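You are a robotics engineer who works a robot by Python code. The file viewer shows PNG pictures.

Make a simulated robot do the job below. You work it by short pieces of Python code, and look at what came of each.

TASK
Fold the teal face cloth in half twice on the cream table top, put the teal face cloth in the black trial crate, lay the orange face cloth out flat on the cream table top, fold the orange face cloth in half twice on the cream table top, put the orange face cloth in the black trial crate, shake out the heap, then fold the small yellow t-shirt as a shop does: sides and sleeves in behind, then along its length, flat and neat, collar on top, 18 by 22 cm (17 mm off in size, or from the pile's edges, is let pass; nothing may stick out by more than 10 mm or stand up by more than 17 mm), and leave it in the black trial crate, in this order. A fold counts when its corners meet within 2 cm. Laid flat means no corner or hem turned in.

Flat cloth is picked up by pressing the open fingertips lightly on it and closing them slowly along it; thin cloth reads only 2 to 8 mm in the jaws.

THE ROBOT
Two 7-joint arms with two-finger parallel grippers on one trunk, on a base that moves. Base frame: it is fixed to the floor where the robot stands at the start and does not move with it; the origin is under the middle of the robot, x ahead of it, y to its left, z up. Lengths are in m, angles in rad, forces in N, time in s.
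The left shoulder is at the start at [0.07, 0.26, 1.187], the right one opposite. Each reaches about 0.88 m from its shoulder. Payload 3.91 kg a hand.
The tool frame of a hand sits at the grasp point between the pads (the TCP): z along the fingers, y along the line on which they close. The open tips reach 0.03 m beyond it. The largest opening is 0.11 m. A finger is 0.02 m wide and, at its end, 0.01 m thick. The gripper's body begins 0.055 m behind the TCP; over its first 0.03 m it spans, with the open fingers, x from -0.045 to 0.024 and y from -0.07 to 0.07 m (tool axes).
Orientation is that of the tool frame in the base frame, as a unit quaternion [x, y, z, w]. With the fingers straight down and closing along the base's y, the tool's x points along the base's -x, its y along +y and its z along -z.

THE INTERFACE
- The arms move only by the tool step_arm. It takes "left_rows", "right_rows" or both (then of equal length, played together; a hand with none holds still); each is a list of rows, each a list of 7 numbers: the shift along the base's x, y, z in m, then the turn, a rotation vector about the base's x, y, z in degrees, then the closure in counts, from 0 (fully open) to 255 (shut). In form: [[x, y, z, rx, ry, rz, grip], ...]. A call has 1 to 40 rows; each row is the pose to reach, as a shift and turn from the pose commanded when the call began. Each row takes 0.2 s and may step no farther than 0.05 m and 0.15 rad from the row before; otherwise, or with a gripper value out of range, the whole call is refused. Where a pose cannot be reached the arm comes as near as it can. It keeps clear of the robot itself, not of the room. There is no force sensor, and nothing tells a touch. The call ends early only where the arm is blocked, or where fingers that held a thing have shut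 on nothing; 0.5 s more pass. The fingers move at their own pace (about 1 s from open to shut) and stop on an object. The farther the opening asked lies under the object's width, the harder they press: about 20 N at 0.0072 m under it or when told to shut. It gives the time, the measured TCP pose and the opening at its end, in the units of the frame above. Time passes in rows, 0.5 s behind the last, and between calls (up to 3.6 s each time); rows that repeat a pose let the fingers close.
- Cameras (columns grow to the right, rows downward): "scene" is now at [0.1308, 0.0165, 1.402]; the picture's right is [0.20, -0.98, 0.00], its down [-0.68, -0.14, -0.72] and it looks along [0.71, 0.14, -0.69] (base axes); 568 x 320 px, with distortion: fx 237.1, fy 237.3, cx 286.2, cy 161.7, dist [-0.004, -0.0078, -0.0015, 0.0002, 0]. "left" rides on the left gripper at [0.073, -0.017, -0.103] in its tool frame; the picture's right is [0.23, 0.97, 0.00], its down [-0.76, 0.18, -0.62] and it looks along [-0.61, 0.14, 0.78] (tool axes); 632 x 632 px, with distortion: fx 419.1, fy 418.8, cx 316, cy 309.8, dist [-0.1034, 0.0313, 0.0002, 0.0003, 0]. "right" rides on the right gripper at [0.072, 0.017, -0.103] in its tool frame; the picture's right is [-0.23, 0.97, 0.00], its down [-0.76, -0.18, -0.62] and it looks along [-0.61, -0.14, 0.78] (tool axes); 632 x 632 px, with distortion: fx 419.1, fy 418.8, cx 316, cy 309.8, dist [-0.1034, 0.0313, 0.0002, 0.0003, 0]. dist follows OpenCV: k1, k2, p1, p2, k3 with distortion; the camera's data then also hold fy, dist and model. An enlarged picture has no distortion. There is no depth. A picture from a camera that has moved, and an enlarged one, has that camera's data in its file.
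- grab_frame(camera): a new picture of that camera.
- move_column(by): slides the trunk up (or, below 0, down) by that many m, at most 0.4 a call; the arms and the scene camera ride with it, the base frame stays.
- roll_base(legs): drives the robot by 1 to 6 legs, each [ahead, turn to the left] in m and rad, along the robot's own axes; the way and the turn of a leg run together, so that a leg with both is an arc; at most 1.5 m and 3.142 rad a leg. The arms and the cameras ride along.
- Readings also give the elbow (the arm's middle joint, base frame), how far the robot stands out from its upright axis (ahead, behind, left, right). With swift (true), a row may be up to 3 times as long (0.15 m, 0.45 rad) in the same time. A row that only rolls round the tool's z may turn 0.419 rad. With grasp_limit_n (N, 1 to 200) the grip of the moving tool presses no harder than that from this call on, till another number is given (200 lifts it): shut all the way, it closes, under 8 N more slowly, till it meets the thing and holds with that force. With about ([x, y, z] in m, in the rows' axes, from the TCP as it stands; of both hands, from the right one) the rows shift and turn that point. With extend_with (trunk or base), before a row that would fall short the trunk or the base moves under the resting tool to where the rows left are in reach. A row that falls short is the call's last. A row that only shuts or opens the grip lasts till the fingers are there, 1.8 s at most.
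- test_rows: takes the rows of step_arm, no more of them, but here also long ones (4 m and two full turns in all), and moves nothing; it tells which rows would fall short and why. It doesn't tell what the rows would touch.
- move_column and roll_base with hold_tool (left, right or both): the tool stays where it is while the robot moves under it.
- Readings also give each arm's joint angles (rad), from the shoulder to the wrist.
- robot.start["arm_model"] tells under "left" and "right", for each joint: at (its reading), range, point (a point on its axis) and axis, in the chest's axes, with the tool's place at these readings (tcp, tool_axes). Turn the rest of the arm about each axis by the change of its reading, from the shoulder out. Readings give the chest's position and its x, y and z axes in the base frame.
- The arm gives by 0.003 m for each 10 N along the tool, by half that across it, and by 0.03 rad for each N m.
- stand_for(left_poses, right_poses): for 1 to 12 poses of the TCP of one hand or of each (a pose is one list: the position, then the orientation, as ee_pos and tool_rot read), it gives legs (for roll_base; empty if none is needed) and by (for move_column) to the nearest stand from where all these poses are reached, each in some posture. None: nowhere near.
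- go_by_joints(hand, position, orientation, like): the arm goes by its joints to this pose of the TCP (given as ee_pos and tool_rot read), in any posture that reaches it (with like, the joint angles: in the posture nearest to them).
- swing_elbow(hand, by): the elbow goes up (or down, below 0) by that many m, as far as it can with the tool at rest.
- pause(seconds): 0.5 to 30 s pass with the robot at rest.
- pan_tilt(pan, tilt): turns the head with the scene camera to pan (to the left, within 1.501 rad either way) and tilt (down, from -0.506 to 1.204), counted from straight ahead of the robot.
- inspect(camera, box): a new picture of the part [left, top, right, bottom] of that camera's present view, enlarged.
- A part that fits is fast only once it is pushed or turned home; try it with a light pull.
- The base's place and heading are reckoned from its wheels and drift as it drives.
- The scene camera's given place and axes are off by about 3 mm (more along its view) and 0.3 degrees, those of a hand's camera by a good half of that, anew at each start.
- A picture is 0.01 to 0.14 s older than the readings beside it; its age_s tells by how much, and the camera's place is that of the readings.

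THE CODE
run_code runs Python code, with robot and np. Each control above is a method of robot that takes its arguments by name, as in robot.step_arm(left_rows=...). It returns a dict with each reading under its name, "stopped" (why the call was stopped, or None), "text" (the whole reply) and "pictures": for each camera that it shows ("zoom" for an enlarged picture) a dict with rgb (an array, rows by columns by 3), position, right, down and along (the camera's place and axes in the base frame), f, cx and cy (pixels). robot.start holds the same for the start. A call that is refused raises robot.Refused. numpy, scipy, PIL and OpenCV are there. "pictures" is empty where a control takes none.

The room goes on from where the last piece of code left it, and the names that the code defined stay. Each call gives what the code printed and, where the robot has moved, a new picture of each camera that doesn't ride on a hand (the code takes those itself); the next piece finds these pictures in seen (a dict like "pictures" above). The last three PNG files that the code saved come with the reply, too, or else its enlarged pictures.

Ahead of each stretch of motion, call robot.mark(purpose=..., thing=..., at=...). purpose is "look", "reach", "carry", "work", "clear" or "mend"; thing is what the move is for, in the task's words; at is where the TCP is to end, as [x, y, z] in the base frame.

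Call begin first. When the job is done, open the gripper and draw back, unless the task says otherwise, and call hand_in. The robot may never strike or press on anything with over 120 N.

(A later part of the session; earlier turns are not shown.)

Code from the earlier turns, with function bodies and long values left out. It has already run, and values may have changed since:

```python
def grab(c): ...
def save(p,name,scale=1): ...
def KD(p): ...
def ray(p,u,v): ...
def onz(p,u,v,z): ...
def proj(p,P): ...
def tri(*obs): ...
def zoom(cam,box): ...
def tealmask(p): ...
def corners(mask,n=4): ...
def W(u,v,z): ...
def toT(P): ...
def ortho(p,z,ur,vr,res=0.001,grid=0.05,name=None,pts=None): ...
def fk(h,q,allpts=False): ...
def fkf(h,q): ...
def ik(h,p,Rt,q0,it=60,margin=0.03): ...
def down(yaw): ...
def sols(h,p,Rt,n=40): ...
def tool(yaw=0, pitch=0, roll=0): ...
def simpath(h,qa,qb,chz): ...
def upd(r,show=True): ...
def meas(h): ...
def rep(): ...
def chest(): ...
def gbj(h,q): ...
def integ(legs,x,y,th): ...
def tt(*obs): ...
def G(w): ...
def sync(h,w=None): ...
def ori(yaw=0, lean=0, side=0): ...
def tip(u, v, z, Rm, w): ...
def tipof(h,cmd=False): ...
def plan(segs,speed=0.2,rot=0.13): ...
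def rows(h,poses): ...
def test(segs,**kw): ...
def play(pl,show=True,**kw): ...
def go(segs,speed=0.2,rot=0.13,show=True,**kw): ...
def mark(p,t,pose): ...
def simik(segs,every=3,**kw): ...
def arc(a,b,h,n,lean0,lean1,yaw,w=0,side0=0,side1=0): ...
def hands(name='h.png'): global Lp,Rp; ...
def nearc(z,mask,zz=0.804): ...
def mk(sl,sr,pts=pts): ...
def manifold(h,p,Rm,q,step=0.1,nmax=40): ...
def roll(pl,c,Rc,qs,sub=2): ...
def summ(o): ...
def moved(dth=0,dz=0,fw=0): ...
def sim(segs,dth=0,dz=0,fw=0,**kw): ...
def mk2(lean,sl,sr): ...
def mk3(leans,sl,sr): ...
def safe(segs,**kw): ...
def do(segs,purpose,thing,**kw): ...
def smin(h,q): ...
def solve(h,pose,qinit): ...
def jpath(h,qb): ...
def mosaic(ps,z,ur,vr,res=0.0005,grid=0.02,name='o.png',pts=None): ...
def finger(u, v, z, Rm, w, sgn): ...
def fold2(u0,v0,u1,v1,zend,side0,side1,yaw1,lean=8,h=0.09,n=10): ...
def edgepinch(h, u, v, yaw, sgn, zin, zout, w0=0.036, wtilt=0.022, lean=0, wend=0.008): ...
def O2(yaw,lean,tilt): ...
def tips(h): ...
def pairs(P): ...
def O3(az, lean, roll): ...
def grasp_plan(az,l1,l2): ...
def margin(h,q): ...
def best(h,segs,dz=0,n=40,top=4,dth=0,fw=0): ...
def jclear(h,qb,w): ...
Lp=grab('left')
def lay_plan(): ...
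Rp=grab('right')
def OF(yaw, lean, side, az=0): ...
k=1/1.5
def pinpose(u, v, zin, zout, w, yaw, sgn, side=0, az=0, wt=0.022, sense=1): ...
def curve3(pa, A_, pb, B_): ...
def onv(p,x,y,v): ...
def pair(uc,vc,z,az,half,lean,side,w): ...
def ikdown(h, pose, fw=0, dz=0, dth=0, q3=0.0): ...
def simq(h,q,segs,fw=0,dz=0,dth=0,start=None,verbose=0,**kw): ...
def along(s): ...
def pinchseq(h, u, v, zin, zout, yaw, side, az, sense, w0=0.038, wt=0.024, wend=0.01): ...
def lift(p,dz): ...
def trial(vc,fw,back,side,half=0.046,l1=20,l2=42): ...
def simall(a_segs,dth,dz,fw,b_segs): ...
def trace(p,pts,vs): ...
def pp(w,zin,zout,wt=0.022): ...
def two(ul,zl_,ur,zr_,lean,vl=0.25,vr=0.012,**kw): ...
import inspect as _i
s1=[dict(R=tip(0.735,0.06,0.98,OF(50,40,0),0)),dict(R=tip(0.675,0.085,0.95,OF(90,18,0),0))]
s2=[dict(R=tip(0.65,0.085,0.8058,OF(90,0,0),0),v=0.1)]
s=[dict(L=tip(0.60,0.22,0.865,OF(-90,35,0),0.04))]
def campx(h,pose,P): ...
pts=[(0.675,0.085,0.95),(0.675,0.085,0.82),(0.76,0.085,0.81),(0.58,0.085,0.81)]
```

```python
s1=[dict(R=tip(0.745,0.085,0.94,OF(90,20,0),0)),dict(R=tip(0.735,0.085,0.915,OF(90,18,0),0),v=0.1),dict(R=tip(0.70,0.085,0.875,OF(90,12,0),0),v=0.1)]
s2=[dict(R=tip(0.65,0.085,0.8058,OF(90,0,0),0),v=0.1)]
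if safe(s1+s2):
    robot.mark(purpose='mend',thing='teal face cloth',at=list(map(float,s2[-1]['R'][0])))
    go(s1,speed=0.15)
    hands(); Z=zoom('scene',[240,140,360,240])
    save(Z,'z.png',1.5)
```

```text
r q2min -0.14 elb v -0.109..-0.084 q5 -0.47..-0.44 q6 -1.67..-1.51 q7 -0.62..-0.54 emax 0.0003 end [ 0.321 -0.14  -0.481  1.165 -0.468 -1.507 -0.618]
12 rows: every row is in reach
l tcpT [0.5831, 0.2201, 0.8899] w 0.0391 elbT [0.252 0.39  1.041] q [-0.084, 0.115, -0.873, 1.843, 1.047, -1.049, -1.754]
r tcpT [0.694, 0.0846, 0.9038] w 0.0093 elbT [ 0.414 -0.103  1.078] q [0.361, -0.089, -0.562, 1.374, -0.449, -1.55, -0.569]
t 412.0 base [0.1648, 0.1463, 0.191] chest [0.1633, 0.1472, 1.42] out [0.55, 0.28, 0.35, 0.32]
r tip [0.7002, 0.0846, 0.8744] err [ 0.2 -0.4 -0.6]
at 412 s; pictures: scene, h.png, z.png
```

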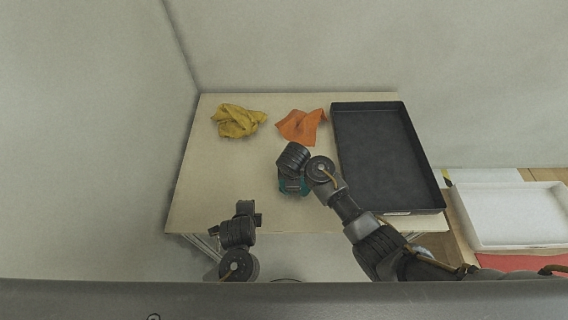

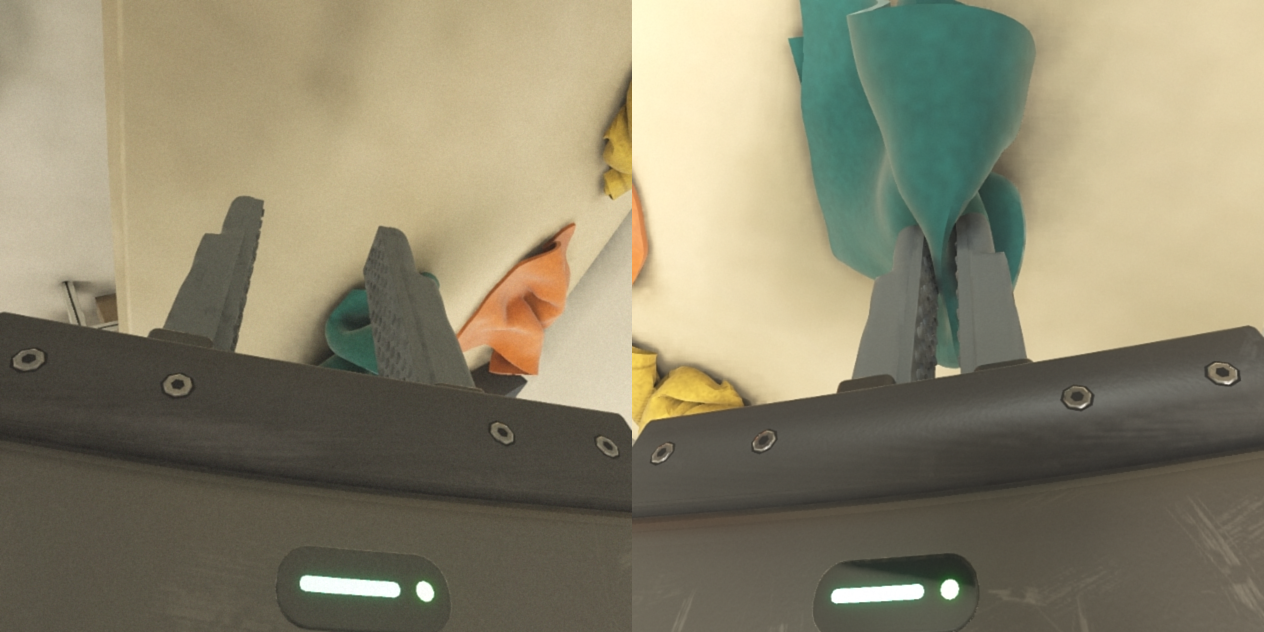

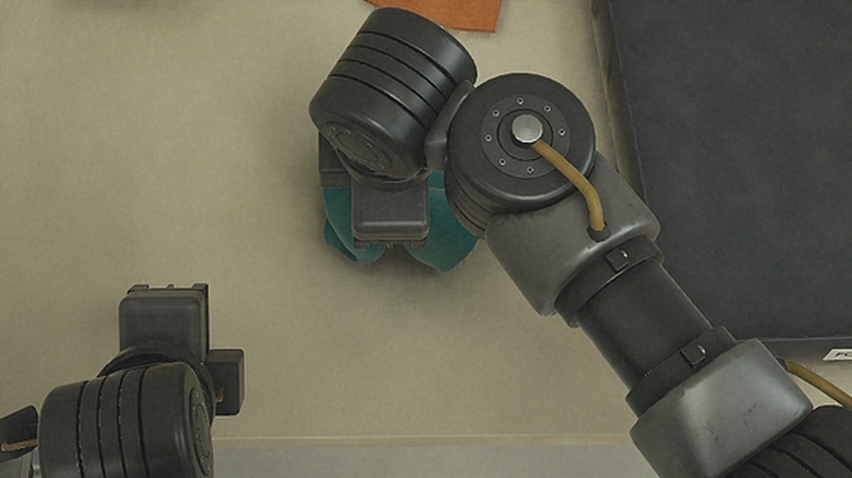

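```python
s1=[dict(R=tip(0.66,0.085,0.85,OF(90,30,0),0),v=0.08),dict(R=tip(0.625,0.085,0.828,OF(90,46,0),0),v=0.08)]
if safe(s1):
    robot.mark(purpose='work',thing='teal face cloth',at=list(map(float,s1[-1]['R'][0])))
    go(s1,speed=0.15)
    hands(); Z=zoom('scene',[240,140,360,240])
    save(Z,'z.png',1.5)
```

```text
r q2min -0.01 elb v -0.208..-0.128 q5 -0.40..0.50 q6 -1.49..-1.33 q7 -0.48..0.13 emax 0.0002 end [ 0.79   0.11  -2.207  1.509  0.499 -1.4    0.132]
8 rows: every row is in reach
l tcpT [0.5832, 0.2203, 0.8898] w 0.0391 elbT [0.252 0.39  1.041] q [-0.084, 0.115, -0.873, 1.843, 1.047, -1.049, -1.754]
r tcpT [0.6045, 0.0842, 0.8487] w 0.0093 elbT [ 0.512 -0.173  1.14 ] q [0.787, 0.119, -2.187, 1.515, 0.473, -1.396, 0.138]
t 414.0 base [0.1648, 0.1463, 0.191] chest [0.1634, 0.1478, 1.42] out [0.45, 0.28, 0.35, 0.36]
r tip [0.6259, 0.0841, 0.8277] err [ 0.9 -0.9 -0.3]
at 414 s; pictures: scene, h.png, z.png
```

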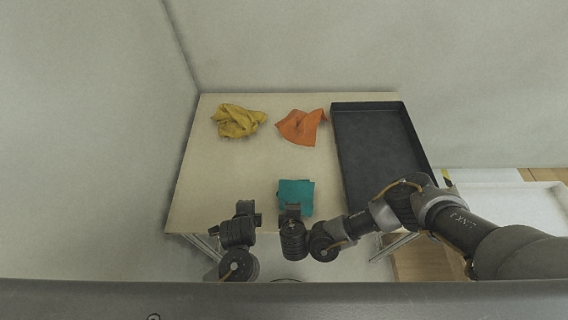

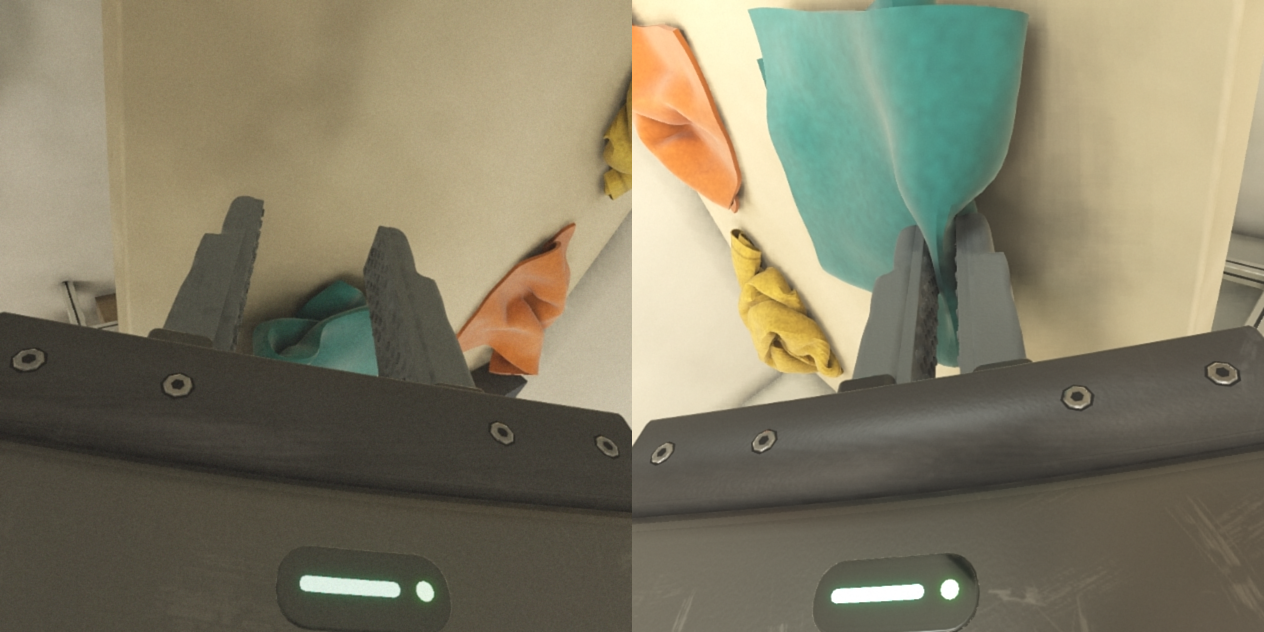

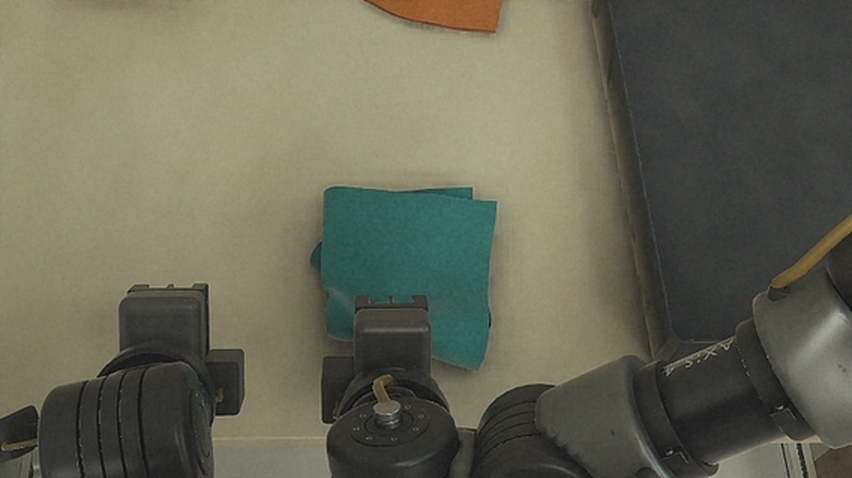

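```python
Rr=OF(90,48,0)
a=finger(0.62,0.085,0.812,Rr,0.009,1); a[2]=0
print('lower finger check',toT(a[0]+0.03*Rr[:,2]+0.02*Rr[:,1]),toT(a[0]+0.03*Rr[:,2]-0.02*Rr[:,1]))
b=finger(0.62,0.085,0.812,Rr,0.035,1)
c=finger(0.592,0.085,0.84,Rr,0.035,1)
d=tip(0.62,0.03,0.90,OF(90,35,0),0.038)
e=tip(0.70,-0.13,0.92,OF(90,22,5),0.038)
s=[dict(R=a,v=0.08),dict(R=b,n=3),dict(R=c,v=0.1),dict(R=d),dict(R=e)]
do(s,'clear','teal face cloth')
hands(); Z=zoom('scene',[260,155,340,235]); save(Z,'z.png',1.5)
```

```text
lower finger check [0.61  0.085 0.8  ] [0.636 0.085 0.83 ]
   r q2min -0.16 elb v -0.290..-0.098 q5 -0.47..0.59 q6 -1.55..-1.39 q7 -1.40..0.21 emax 0.0003 end [ 0.105 -0.158  0.25   1.835 -0.468 -1.549 -1.398]
13 rows: every row is in reach
l tcpT [0.5833, 0.2199, 0.8898] w 0.0391 elbT [0.251 0.39  1.042] q [-0.084, 0.115, -0.871, 1.841, 1.044, -1.047, -1.751]
r tcpT [0.6898, -0.1328, 0.9484] w 0.0381 elbT [ 0.322 -0.104  1.049] q [0.091, -0.136, 0.154, 1.841, -0.164, -1.552, -1.606]
t 417.4 base [0.1648, 0.1463, 0.191] chest [0.1635, 0.1472, 1.4204] out [0.54, 0.28, 0.35, 0.35]
r tip [0.7009, -0.1303, 0.9206] err [ 0.9 -0.3  0.6]
at 417 s; pictures: scene, h.png, z.png
```

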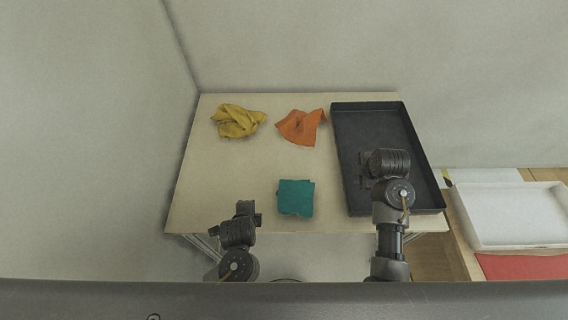

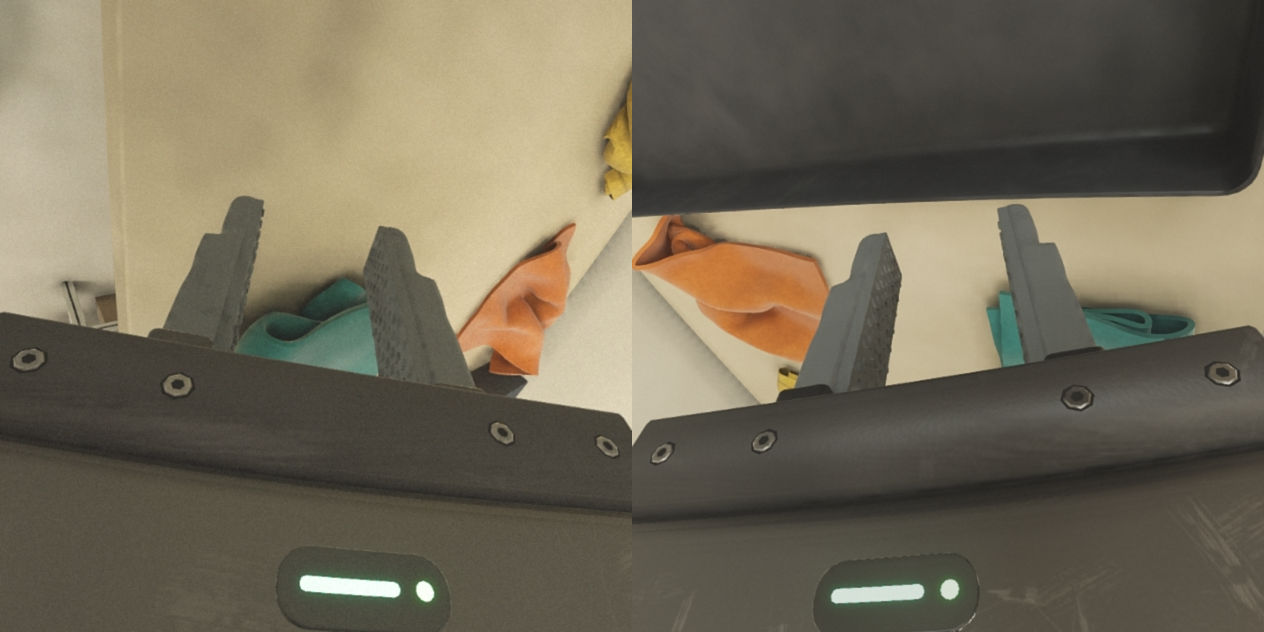

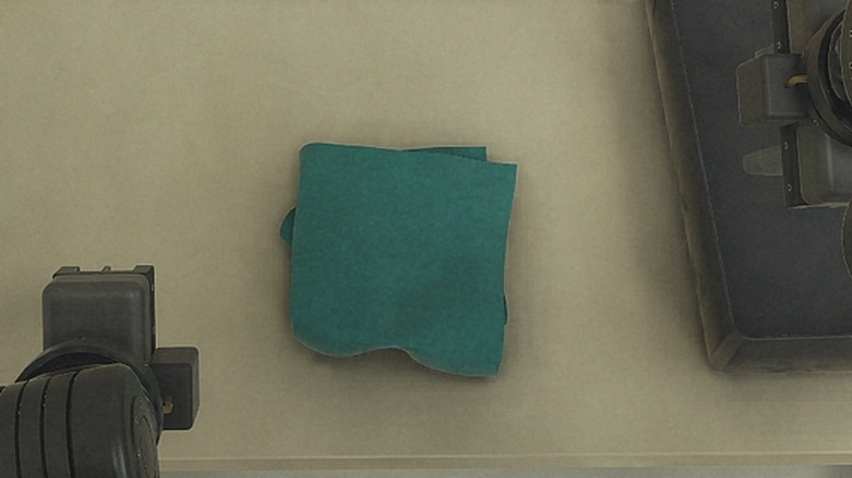

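```python
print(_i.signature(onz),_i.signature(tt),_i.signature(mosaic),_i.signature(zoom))
c1=onz(Z,517*k,164*k,0.816);c2=onz(Z,486*k,146*k,0.810);ct=onz(Z,302*k,144*k,0.815)
print(c1,c2,ct)
print('tri1',tt((Z,517*k,164*k),(Rp,999-632,291)));print('tri2',tt((Z,486*k,146*k),(Rp,987-632,308)))
print('nr',onz(Z,498*k,376*k,0.825))
```

```text
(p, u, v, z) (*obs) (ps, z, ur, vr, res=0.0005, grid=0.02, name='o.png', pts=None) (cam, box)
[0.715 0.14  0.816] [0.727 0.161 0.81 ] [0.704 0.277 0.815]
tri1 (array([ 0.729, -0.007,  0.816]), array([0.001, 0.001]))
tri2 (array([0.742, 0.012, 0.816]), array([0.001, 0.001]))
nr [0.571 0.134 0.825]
at 417 s; pictures: none, as the robot has not moved
```

```python
pL=tip(0.722,0.0,0.81,OF(55,0,0),0.038)
pH=tip(0.722,0.0,0.88,OF(55,5,0),0.038)
for dth,fw in ((0,0.06),(0,0.1),(-0.15,0.05),(-0.25,0.03),(-0.2,0.06)):
    print(dth,fw,ikdown('left',pL,fw,0,dth))
    sim([dict(L=tip(0.66,0.12,0.89,OF(-20,20,0),0.038)),dict(L=pH),dict(L=pL),dict(L=tip(0.72,0.06,0.93,OF(20,10,0),0)),dict(L=tip(0.72,0.22,0.93,OF(-90,20,0),0))],dth=dth,fw=fw)
```

```text
0 0.06 (array([ 0.592, -0.371, -0.696,  0.613, -0.429, -1.262,  2.149]), array([0.533, 0.211, 1.147]))
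   l q2min -0.37 elb v 0.207..0.368 q5 -1.44..1.44 q6 -1.92..-0.95 q7 -1.84..2.15 emax 0.0185 end [ 0.158 -0.209  0.012  1.798 -1.436 -1.78  -0.178]
0 0.1 (array([ 0.437, -0.325, -0.723,  0.875, -0.374, -1.397,  2.12 ]), array([0.531, 0.226, 1.111]))
   l q2min -0.37 elb v 0.204..0.372 q5 -0.80..1.44 q6 -1.83..-0.89 q7 -1.87..1.64 emax 0.0274 end [ 0.026 -0.009 -0.298  1.982 -0.796 -1.72  -0.488]
-0.15 0.05 (array([ 0.5  , -0.234, -0.56 ,  0.862, -0.46 , -1.385,  2.172]), array([0.529, 0.221, 1.113]))
   l q2min -0.37 elb v 0.174..0.396 q5 -0.19..1.44 q6 -1.82..-0.92 q7 -1.82..1.23 emax 0.0256 end [ 0.049  0.155 -0.372  1.989 -0.185 -1.68  -0.833]
-0.25 0.03 (array([ 0.485, -0.162, -0.454,  0.927, -0.503, -1.412,  2.195]), array([0.526, 0.22 , 1.105]))
   l q2min -0.37 elb v 0.154..0.425 q5 0.39..1.44 q6 -1.86..-0.94 q7 -1.78..0.94 emax 0.0269 end [ 0.069  0.302 -0.519  2.009  0.39  -1.681 -1.132]
-0.2 0.06 (array([ 0.433, -0.192, -0.52 ,  0.989, -0.469, -1.443,  2.186]), array([0.529, 0.227, 1.097]))
   l q2min -0.37 elb v 0.167..0.441 q5 0.33..1.44 q6 -1.87..-0.91 q7 -1.81..1.01 emax 0.0304 end [ 0.07   0.326 -0.619  2.049  0.329 -1.691 -1.017]
at 417 s; pictures: none, as the robot has not moved
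```

```python
ps=pinchseq('right',0.708,0.004,0.8036,0.8012,90,0,-25,-1)
s=[dict(R=lift(ps[0],0.075)),dict(R=lift(ps[0],0.03))]
s2=[dict(R=ps[0],v=0.06)]+[dict(R=p) for p in ps[1:]]
if safe(s+s2):
    robot.mark(purpose='mend',thing='teal face cloth',at=list(map(float,ps[0][0])))
    go(s); hands()
    print('tri1',proj(Rp,W(0.729,-0.007,0.816)),proj(Rp,W(0.742,0.012,0.814)),proj(Rp,W(0.708,0.004,0.814)))
    save(Rp,'r.png',1.5)
```

```text
r q2min -0.18 elb v -0.131..-0.079 q5 -0.08..0.14 q6 -1.73..-1.47 q7 -1.40..-0.98 emax 0.0002 end [ 0.429 -0.178 -0.21   0.977  0.115 -1.511 -0.994]
15 rows: every row is in reach
l tcpT [0.5833, 0.2202, 0.8898] w 0.0391 elbT [0.251 0.39  1.042] q [-0.084, 0.115, -0.871, 1.841, 1.044, -1.047, -1.751]
r tcpT [0.7278, -0.0055, 0.8618] w 0.0381 elbT [ 0.442 -0.086  1.096] q [0.436, -0.157, -0.234, 1.068, 0.094, -1.587, -0.969]
t 419.3 base [0.1648, 0.1463, 0.191] chest [0.1635, 0.1476, 1.4205] out [0.61, 0.28, 0.35, 0.32]
r tip [0.7258, -0.0048, 0.8319] err [ 0.7 -0.8 -0.5]
tri1 [[305.091 221.268]] [[308.931 268.541]] [[364.121 207.625]]
at 419 s; pictures: scene, h.png, r.png
```

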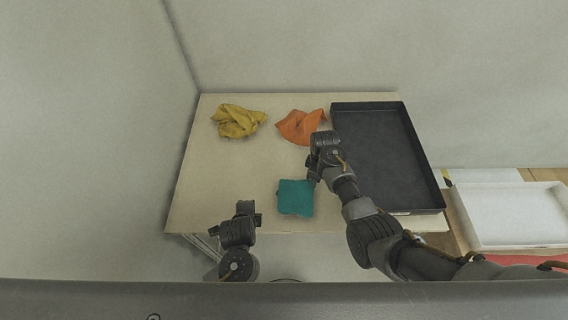

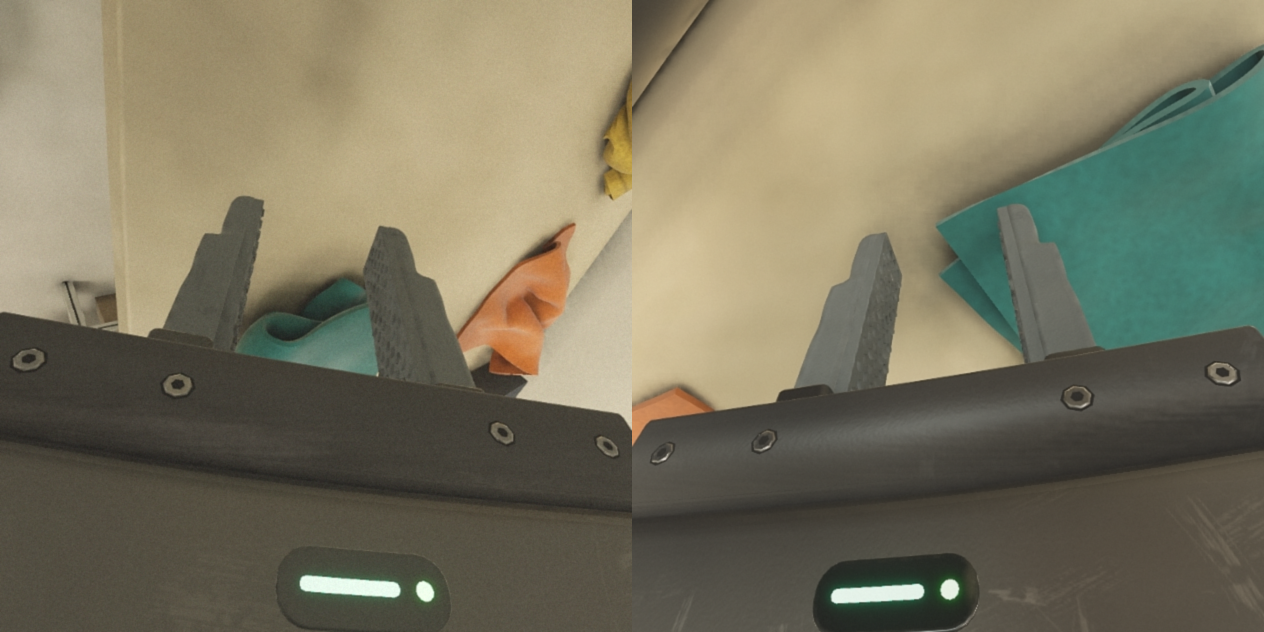

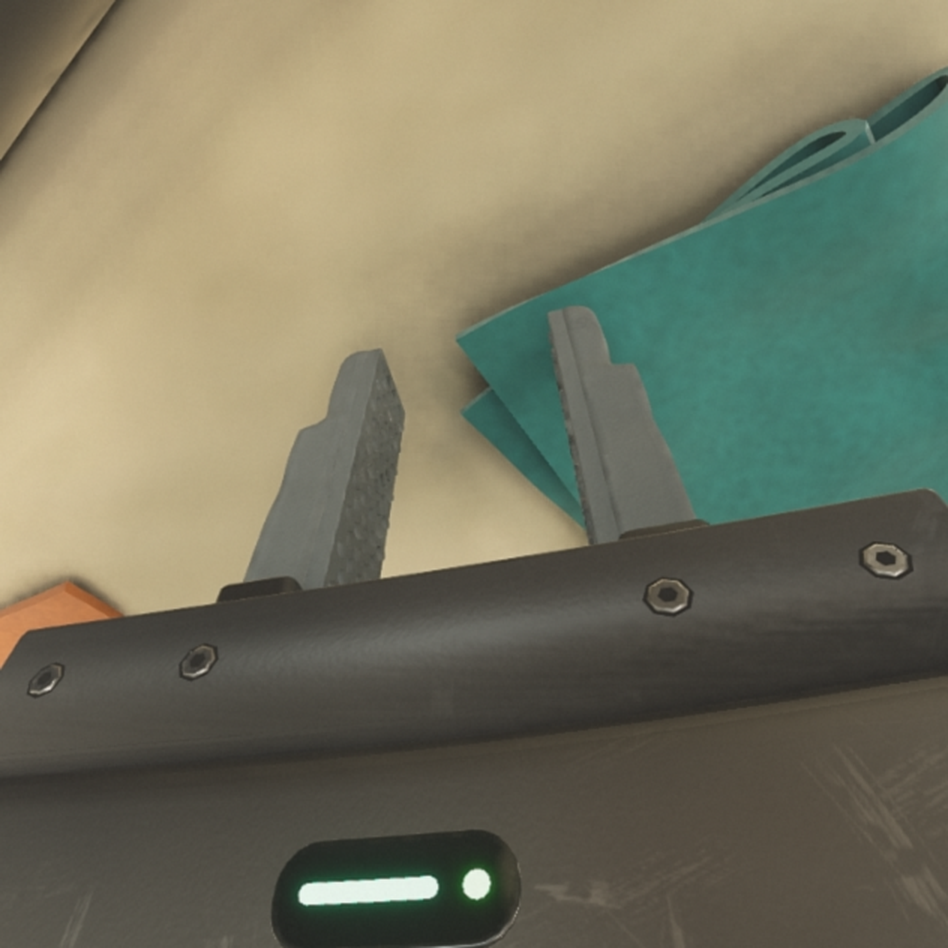

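```python
go(s2+[dict(R=ps[-1],n=1)])
go([dict(R=tip(0.705,0.006,0.86,OF(90,12,0,-20),0),v=0.12)])
hands()
```

```text
l tcpT [0.5825, 0.2201, 0.8901] w 0.0391 elbT [0.251 0.39  1.042] q [-0.084, 0.115, -0.871, 1.841, 1.042, -1.047, -1.749]
r tcpT [0.7173, 0.0007, 0.8369] w 0.0028 elbT [ 0.443 -0.08   1.098] q [0.44, -0.178, -0.197, 0.97, 0.079, -1.524, -0.969]
t 421.4 base [0.1648, 0.1463, 0.191] chest [0.1623, 0.1471, 1.4205] out [0.6, 0.28, 0.35, 0.33]
r tip [0.7143, 0.0021, 0.8071] err [1.8 0.2 4. ]
l tcpT [0.5831, 0.2199, 0.89] w 0.0391 elbT [0.251 0.39  1.042] q [-0.084, 0.115, -0.871, 1.841, 1.044, -1.047, -1.751]
r tcpT [0.6998, 0.0071, 0.8892] w 0.0028 elbT [ 0.394 -0.131  1.067] q [0.3, -0.009, -0.576, 1.435, 0.159, -1.567, -0.833]
t 422.5 base [0.1648, 0.1463, 0.191] chest [0.1634, 0.1468, 1.4204] out [0.56, 0.28, 0.35, 0.33]
r tip [0.7054, 0.0051, 0.8598] err [ 0.4 -0.9 -0.2]
at 423 s; pictures: scene, h.png
```

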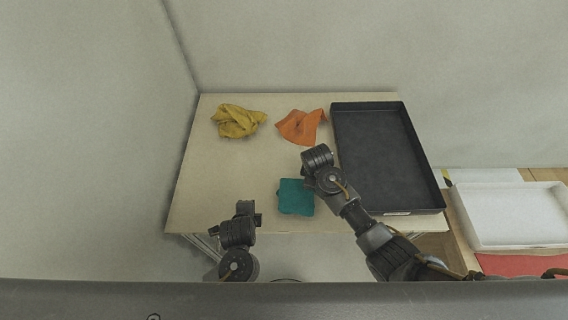

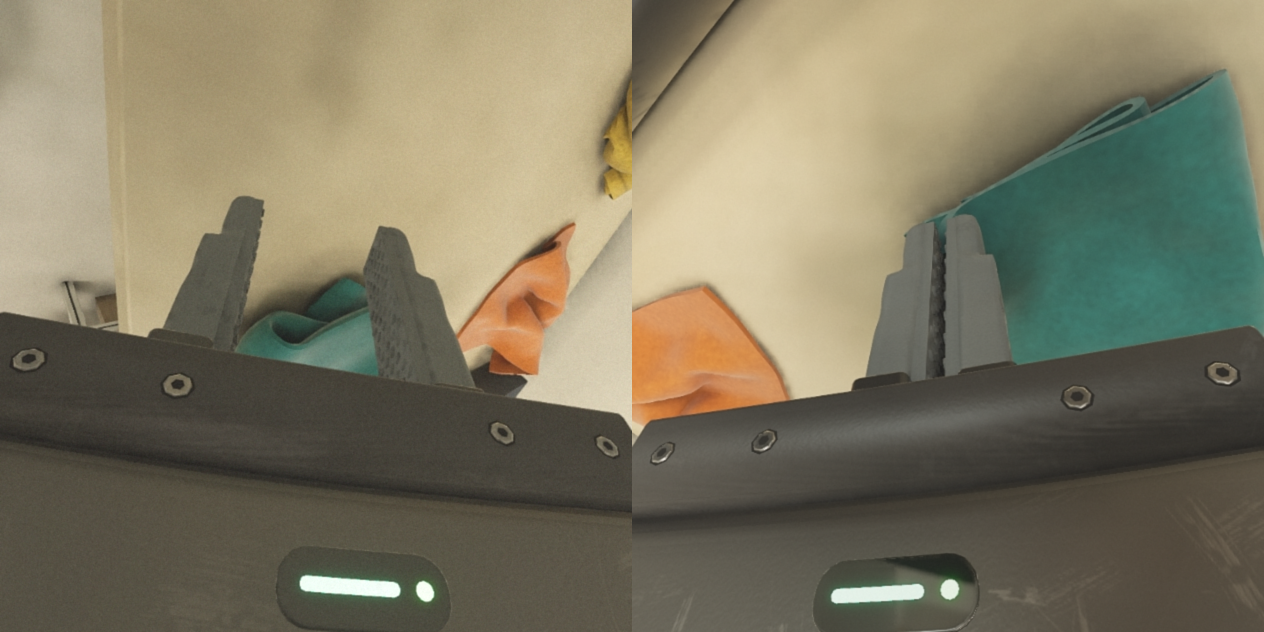

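```python
Z=zoom('right',[240,160,400,320]);save(Z,'z.png',1.3)
Z2=zoom('scene',[260,155,340,235]); save(Z2,'z2.png',1.5)
```

```text
at 423 s; pictures: z.png, z2.png
```

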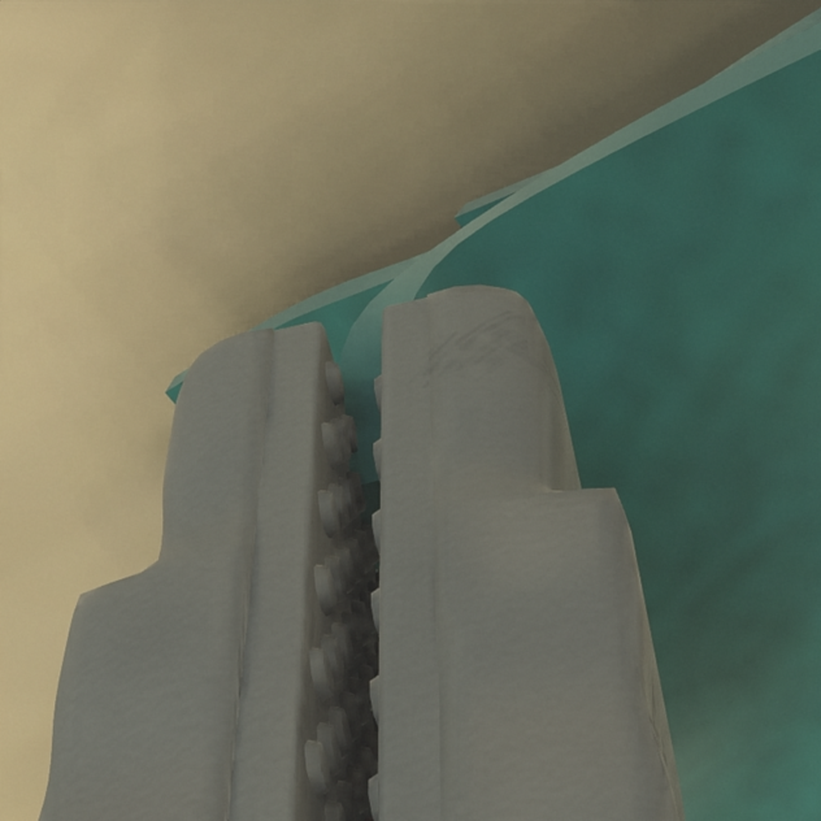

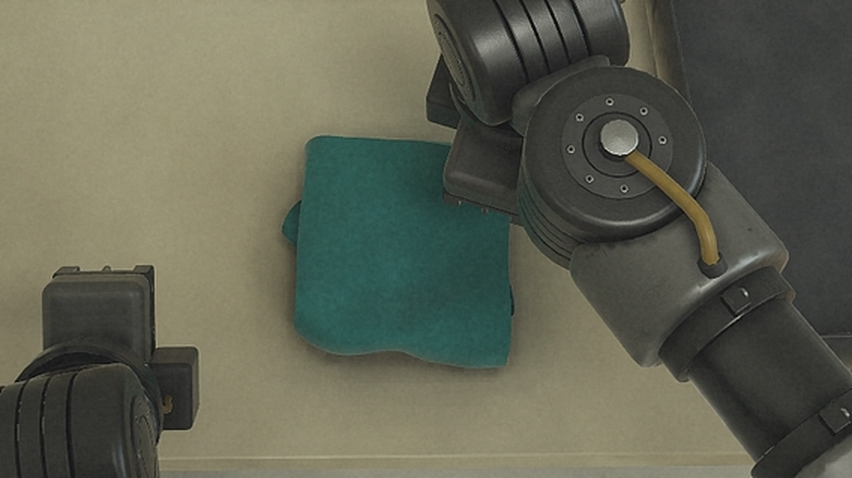

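```python
s=[dict(R=tip(0.72,0.03,0.98,OF(90,38,0,-10),0),L=tip(0.62,0.24,0.92,OF(-60,50,0,0),0.05)),
   dict(R=tip(0.76,0.04,1.10,OF(90,60,0,0),0),L=tip(0.65,0.24,0.96,OF(-25,70,0,0),0.05)),
   dict(R=tip(0.80,0.05,1.19,OF(90,70,0,0),0),L=tip(0.68,0.22,0.985,OF(0,78,0,0),0.05))]
safe(s)
```

```text
l q2min 0.05 elb v 0.371..0.409 q5 0.73..1.01 q6 -0.99..-0.21 q7 -1.65..-0.12 emax 0.0001 end [-0.199  0.055 -0.702  1.833  0.733 -0.209 -0.117]
   r q2min 0.06 elb v -0.265..-0.154 q5 0.14..0.27 q6 -1.65..-1.58 q7 -0.77..0.08 emax 0.0002 end [ 1.321  0.346 -1.817  2.022  0.144 -1.652  0.083]
15 rows: every row is in reach
at 423 s; pictures: scene
```

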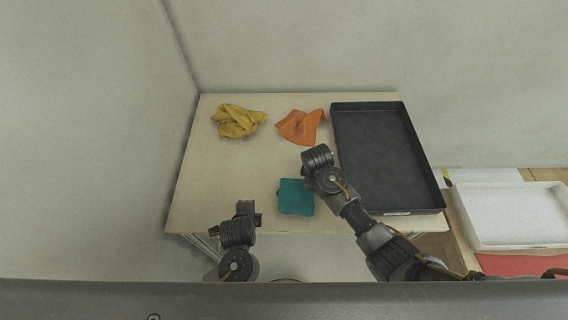

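```python
s=[dict(R=tip(0.72,0.02,0.92,OF(90,42,0,-10),0),L=tip(0.61,0.24,0.90,OF(-70,45,0,0),0.05)),
   dict(R=tip(0.76,0.03,1.06,OF(90,68,0,0),0),L=tip(0.65,0.24,0.96,OF(-25,70,0,0),0.05)),
   dict(R=tip(0.81,0.05,1.19,OF(90,76,0,0),0),L=tip(0.68,0.22,0.985,OF(0,78,0,0),0.05))]
if safe(s):
    robot.mark(purpose='mend',thing='teal face cloth',at=list(map(float,s[-1]['R'][0])))
    go(s); hands(); Z=zoom('scene',[220,60,380,220]); save(Z,'z.png',1.5)
```

```text
l q2min 0.05 elb v 0.371..0.416 q5 0.73..1.03 q6 -1.00..-0.21 q7 -1.69..-0.12 emax 0.0003 end [-0.201  0.052 -0.697  1.834  0.727 -0.207 -0.119]
   r q2min 0.07 elb v -0.246..-0.156 q5 0.20..0.74 q6 -1.67..-1.46 q7 -0.76..0.32 emax 0.0002 end [ 1.582  0.182 -2.318  1.967  0.622 -1.671  0.111]
16 rows: every row is in reach
l tcpT [0.651, 0.2198, 0.9919] w 0.0512 elbT [0.209 0.369 1.044] q [-0.204, 0.047, -0.689, 1.84, 0.719, -0.209, -0.122]
r tcpT [0.7819, 0.0493, 1.1976] w 0.0025 elbT [ 0.627 -0.223  1.383] q [1.517, 0.25, -2.155, 1.977, 0.361, -1.658, 0.195]
t 426.4 base [0.1648, 0.1463, 0.191] chest [0.1633, 0.1471, 1.4198] out [0.63, 0.28, 0.33, 0.4]
l tip [0.6803, 0.2197, 0.9856] err [ 0.3 -0.3  0.6]
r tip [0.8109, 0.0491, 1.19] err [ 0.9 -0.9 -0. ]
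at 428 s; pictures: scene, h.png, z.png
```

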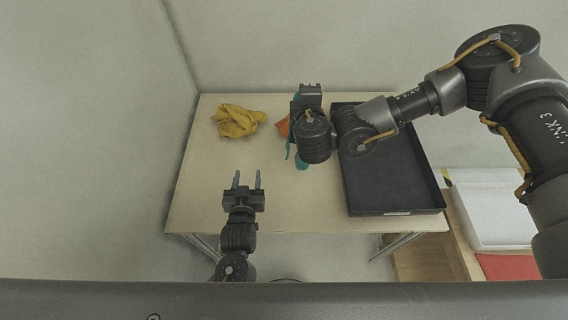

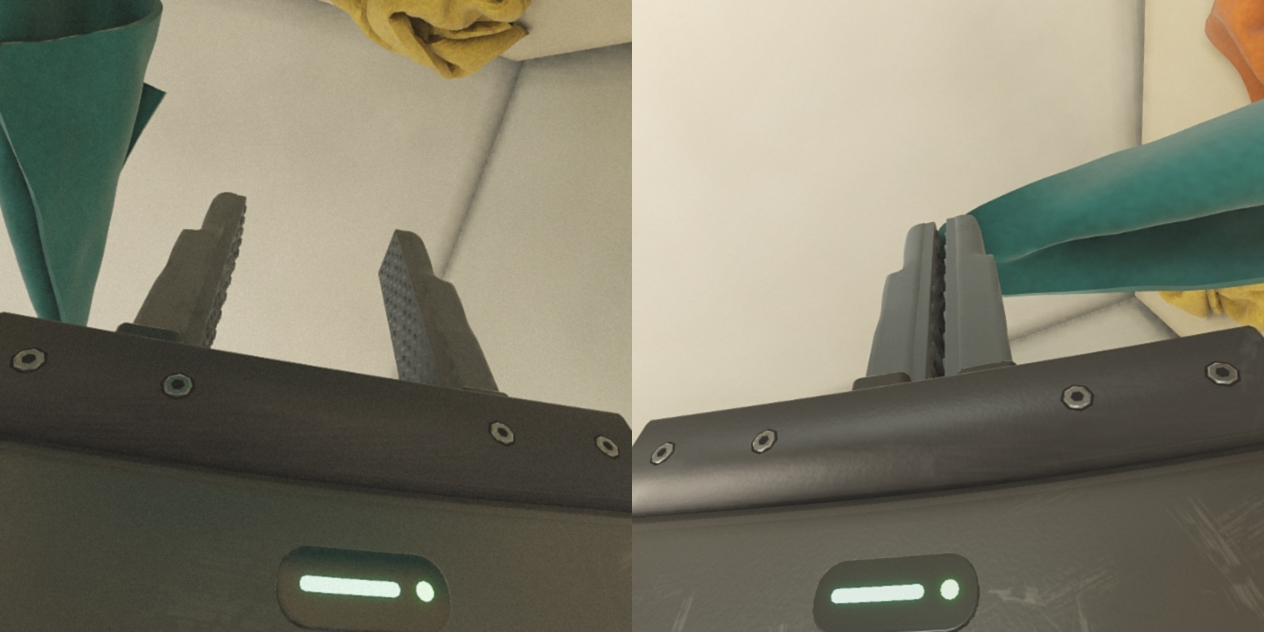

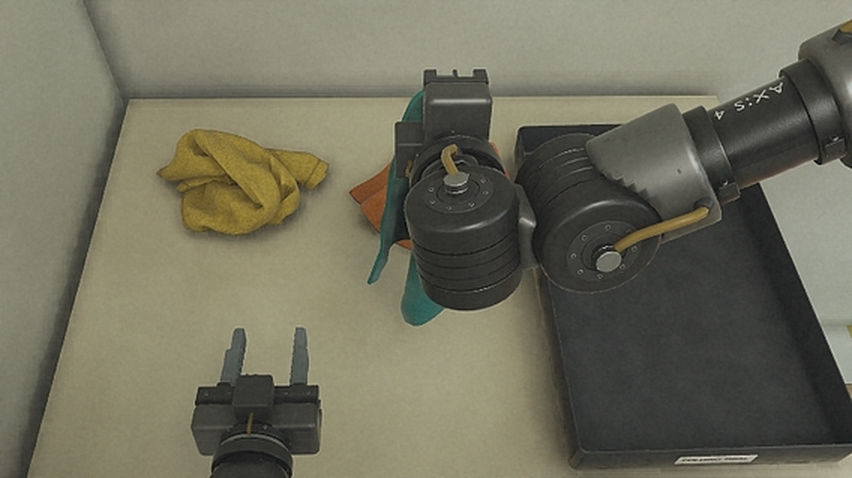

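```python
ZL=zoom('left',[0,0,330,330]);im=ZL['rgb'][::-1,::-1]
from PIL import Image
Image.fromarray(np.ascontiguousarray(im)).resize((948,948)).save('l.png')
Z=zoom('scene',[270,110,330,180]); save(Z,'z.png',1.5)
print(toT(Lp['position']))
for px in ((165,92),(145,83),(160,10),(0,42),(60,320)):
    print(px,[toT(np.array(Lp['position'])+0)  for _ in [0]][0], toT(onz(Lp,*px,0.95)) if px[1]<150 else '')
```

```text
[0.535 0.204 0.943]
(165, 92) [0.535 0.204 0.943] [0.751 0.144 0.95 ]
(145, 83) [0.535 0.204 0.943] [0.835 0.107 0.95 ]
(160, 10) [0.535 0.204 0.943] [0.473 0.223 0.95 ]
(0, 42) [0.535 0.204 0.943] [ 2.174 -0.825  0.95 ]
(60, 320) [0.535 0.204 0.943]
at 432 s; pictures: l.png, z.png
```

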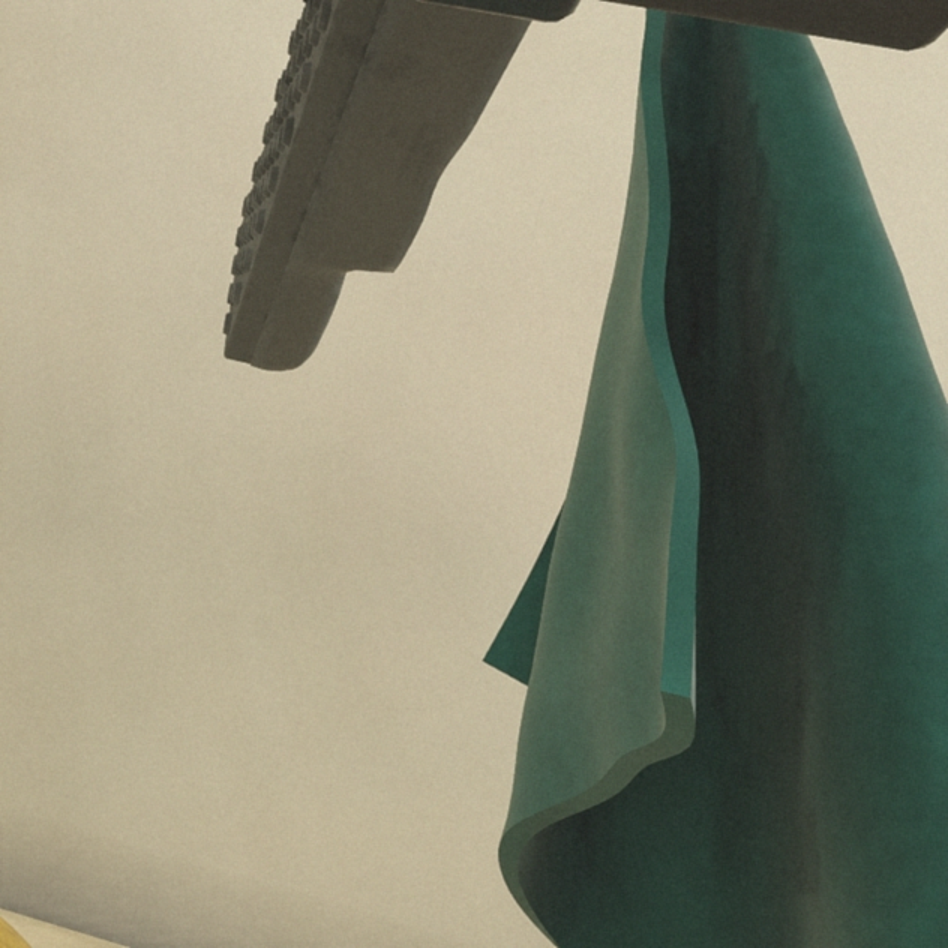

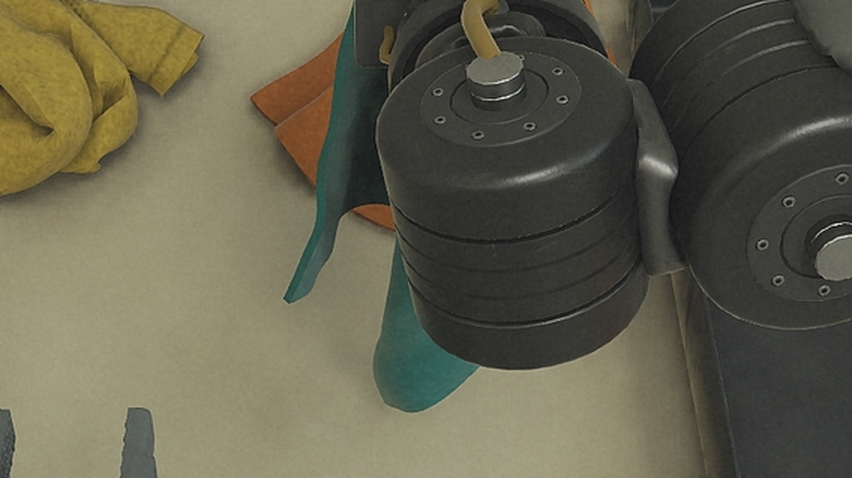

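```python
print(ZL['rgb'].shape,Z['rgb'].shape)
n_=ZL['rgb'].shape[0]
fl=lambda x,y:(n_-1-x*n_/948,n_-1-y*n_/948)
print('corner',tt((ZL,*fl(677,697)),(Z,288*k,300*k)))
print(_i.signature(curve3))
edgeL=[fl(*p) for p in [(677,697),(683,560),(685,460),(672,390),(655,320),(657,200),(652,90),(655,10)]]
for p in [(303,265),(318,225),(324,170),(338,110),(345,50)]:
    best_=None
    for a,b in zip(edgeL[:-1],edgeL[1:]):
        for t in np.linspace(0,1,15):
            q=np.array(a)*(1-t)+np.array(b)*t;P,e=tt((ZL,*q),(Z,p[0]*k,p[1]*k))
            if best_ is None or e.sum()<best_[1].sum(): best_=(P,e)
    print(p,best_)
edge2=[fl(*p) for p in [(677,697),(680,740),(640,765),(600,795),(540,825),(510,850),(520,900)]]
for p in [(308,290),(330,252),(338,215),(360,203)]:
    best_=None
    for a,b in zip(edge2[:-1],edge2[1:]):
        for t in np.linspace(0,1,15):
            q=np.array(a)*(1-t)+np.array(b)*t;P,e=tt((ZL,*q),(Z,p[0]*k,p[1]*k))
            if best_ is None or e.sum()<best_[1].sum(): best_=(P,e)
    print('e2',p,best_)
```

```text
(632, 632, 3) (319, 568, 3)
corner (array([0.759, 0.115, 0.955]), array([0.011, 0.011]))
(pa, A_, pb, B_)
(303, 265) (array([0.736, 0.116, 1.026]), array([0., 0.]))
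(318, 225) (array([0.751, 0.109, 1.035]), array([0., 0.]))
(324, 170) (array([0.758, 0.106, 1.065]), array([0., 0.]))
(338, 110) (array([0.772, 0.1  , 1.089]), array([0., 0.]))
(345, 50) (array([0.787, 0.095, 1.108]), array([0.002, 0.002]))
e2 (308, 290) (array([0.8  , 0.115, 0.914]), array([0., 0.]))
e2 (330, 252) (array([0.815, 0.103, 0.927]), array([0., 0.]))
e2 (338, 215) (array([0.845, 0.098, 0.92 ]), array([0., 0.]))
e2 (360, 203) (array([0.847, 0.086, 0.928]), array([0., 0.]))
at 432 s; pictures: none, as the robot has not moved
```

```python
import cv2
ZL=zoom('left',[20,0,200,180]);Z=zoom('scene',[280,125,310,170])
im=cv2.resize(np.ascontiguousarray(ZL['rgb'][::-1,::-1]),(948,948));Image.fromarray(im).save('l.png')
print(Z['rgb'].shape)
save(Z,'z.png',2)
```

```text
(319, 568, 3)
at 435 s; pictures: l.png, z.png
```

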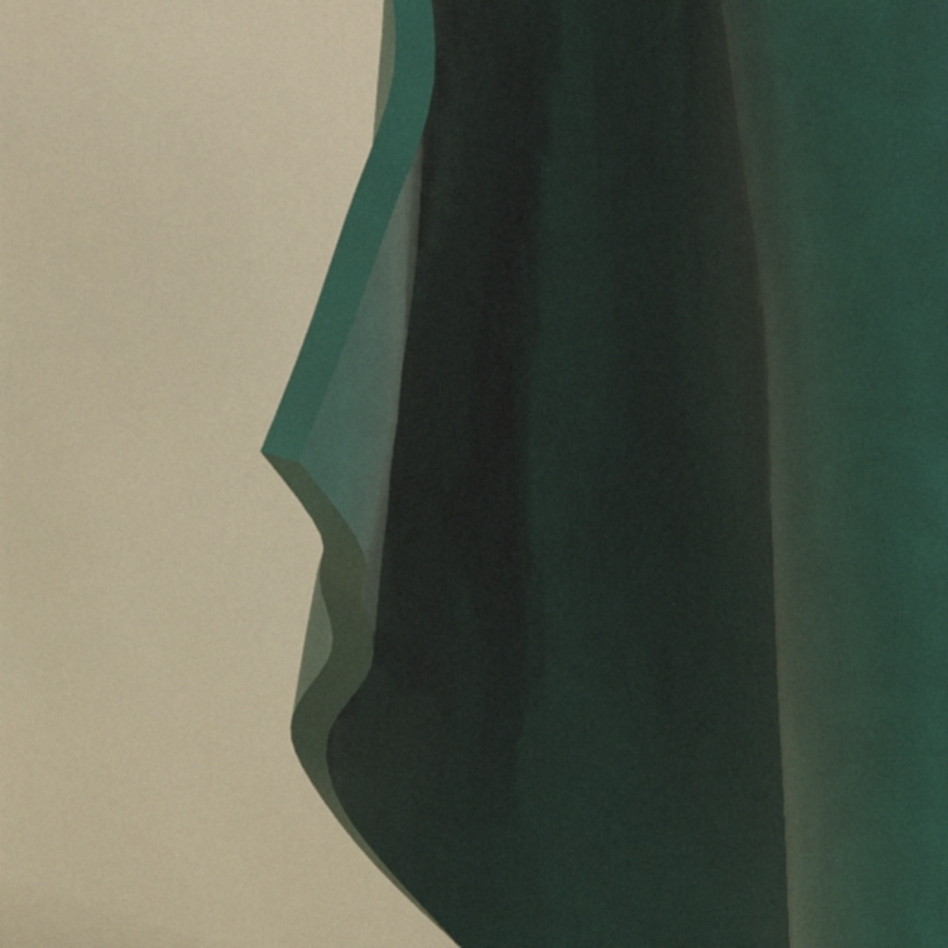

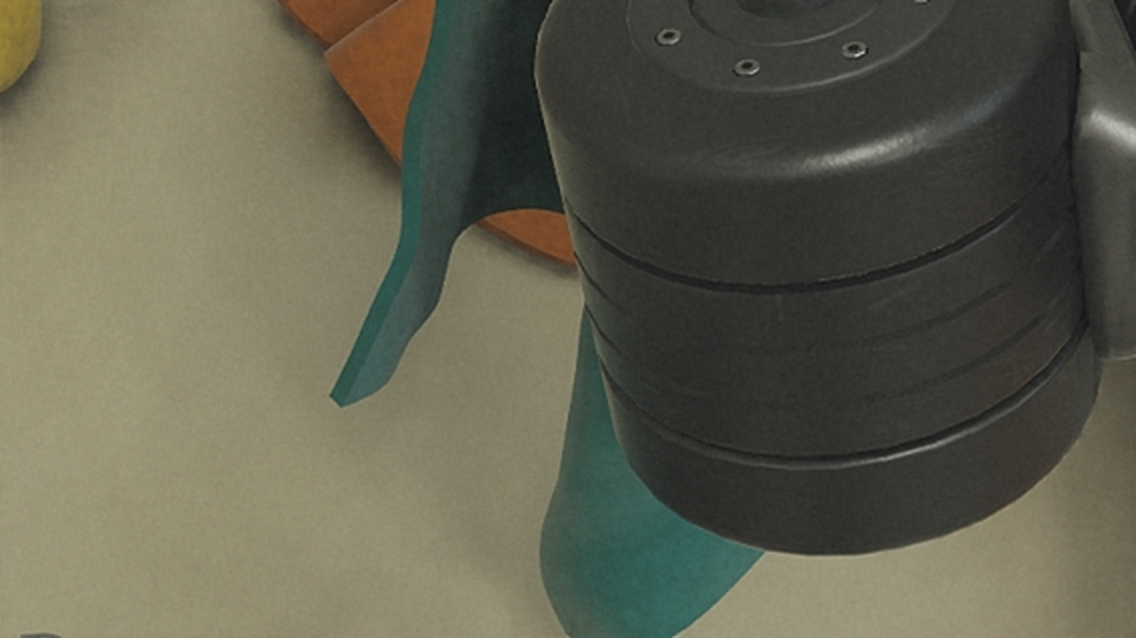

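```python
print('corner',tt((ZL,*fl(280,455)),(Z,336/2,400/2)))
edgeL=[fl(*p) for p in [(280,455),(340,300),(395,150),(415,70),(410,0)]]
def near3(pl,ps):
  for p in ps:
    best_=None
    for a,b in zip(pl[:-1],pl[1:]):
        for t in np.linspace(0,1,15):
            q=np.array(a)*(1-t)+np.array(b)*t;P,e=tt((ZL,*q),(Z,p[0]/2,p[1]/2))
            if best_ is None or e.sum()<best_[1].sum(): best_=(P,e)
    print(p,best_)
near3(edgeL,[(365,330),(408,245),(412,140)])
near3([fl(*p) for p in [(280,455),(340,550),(350,650),(310,730),(340,810)]],[(382,385),(432,310),(455,240)])
hands()
```

```text
corner (array([0.771, 0.128, 0.951]), array([0., 0.]))
(365, 330) (array([0.791, 0.121, 0.952]), array([0., 0.]))
(408, 245) (array([0.798, 0.111, 0.977]), array([0., 0.]))
(412, 140) (array([0.802, 0.107, 1.01 ]), array([0.003, 0.003]))
(382, 385) (array([0.782, 0.117, 0.942]), array([0., 0.]))
(432, 310) (array([0.821, 0.105, 0.92 ]), array([0., 0.]))
(455, 240) (array([0.832, 0.099, 0.934]), array([0., 0.]))
at 435 s; pictures: h.png
```

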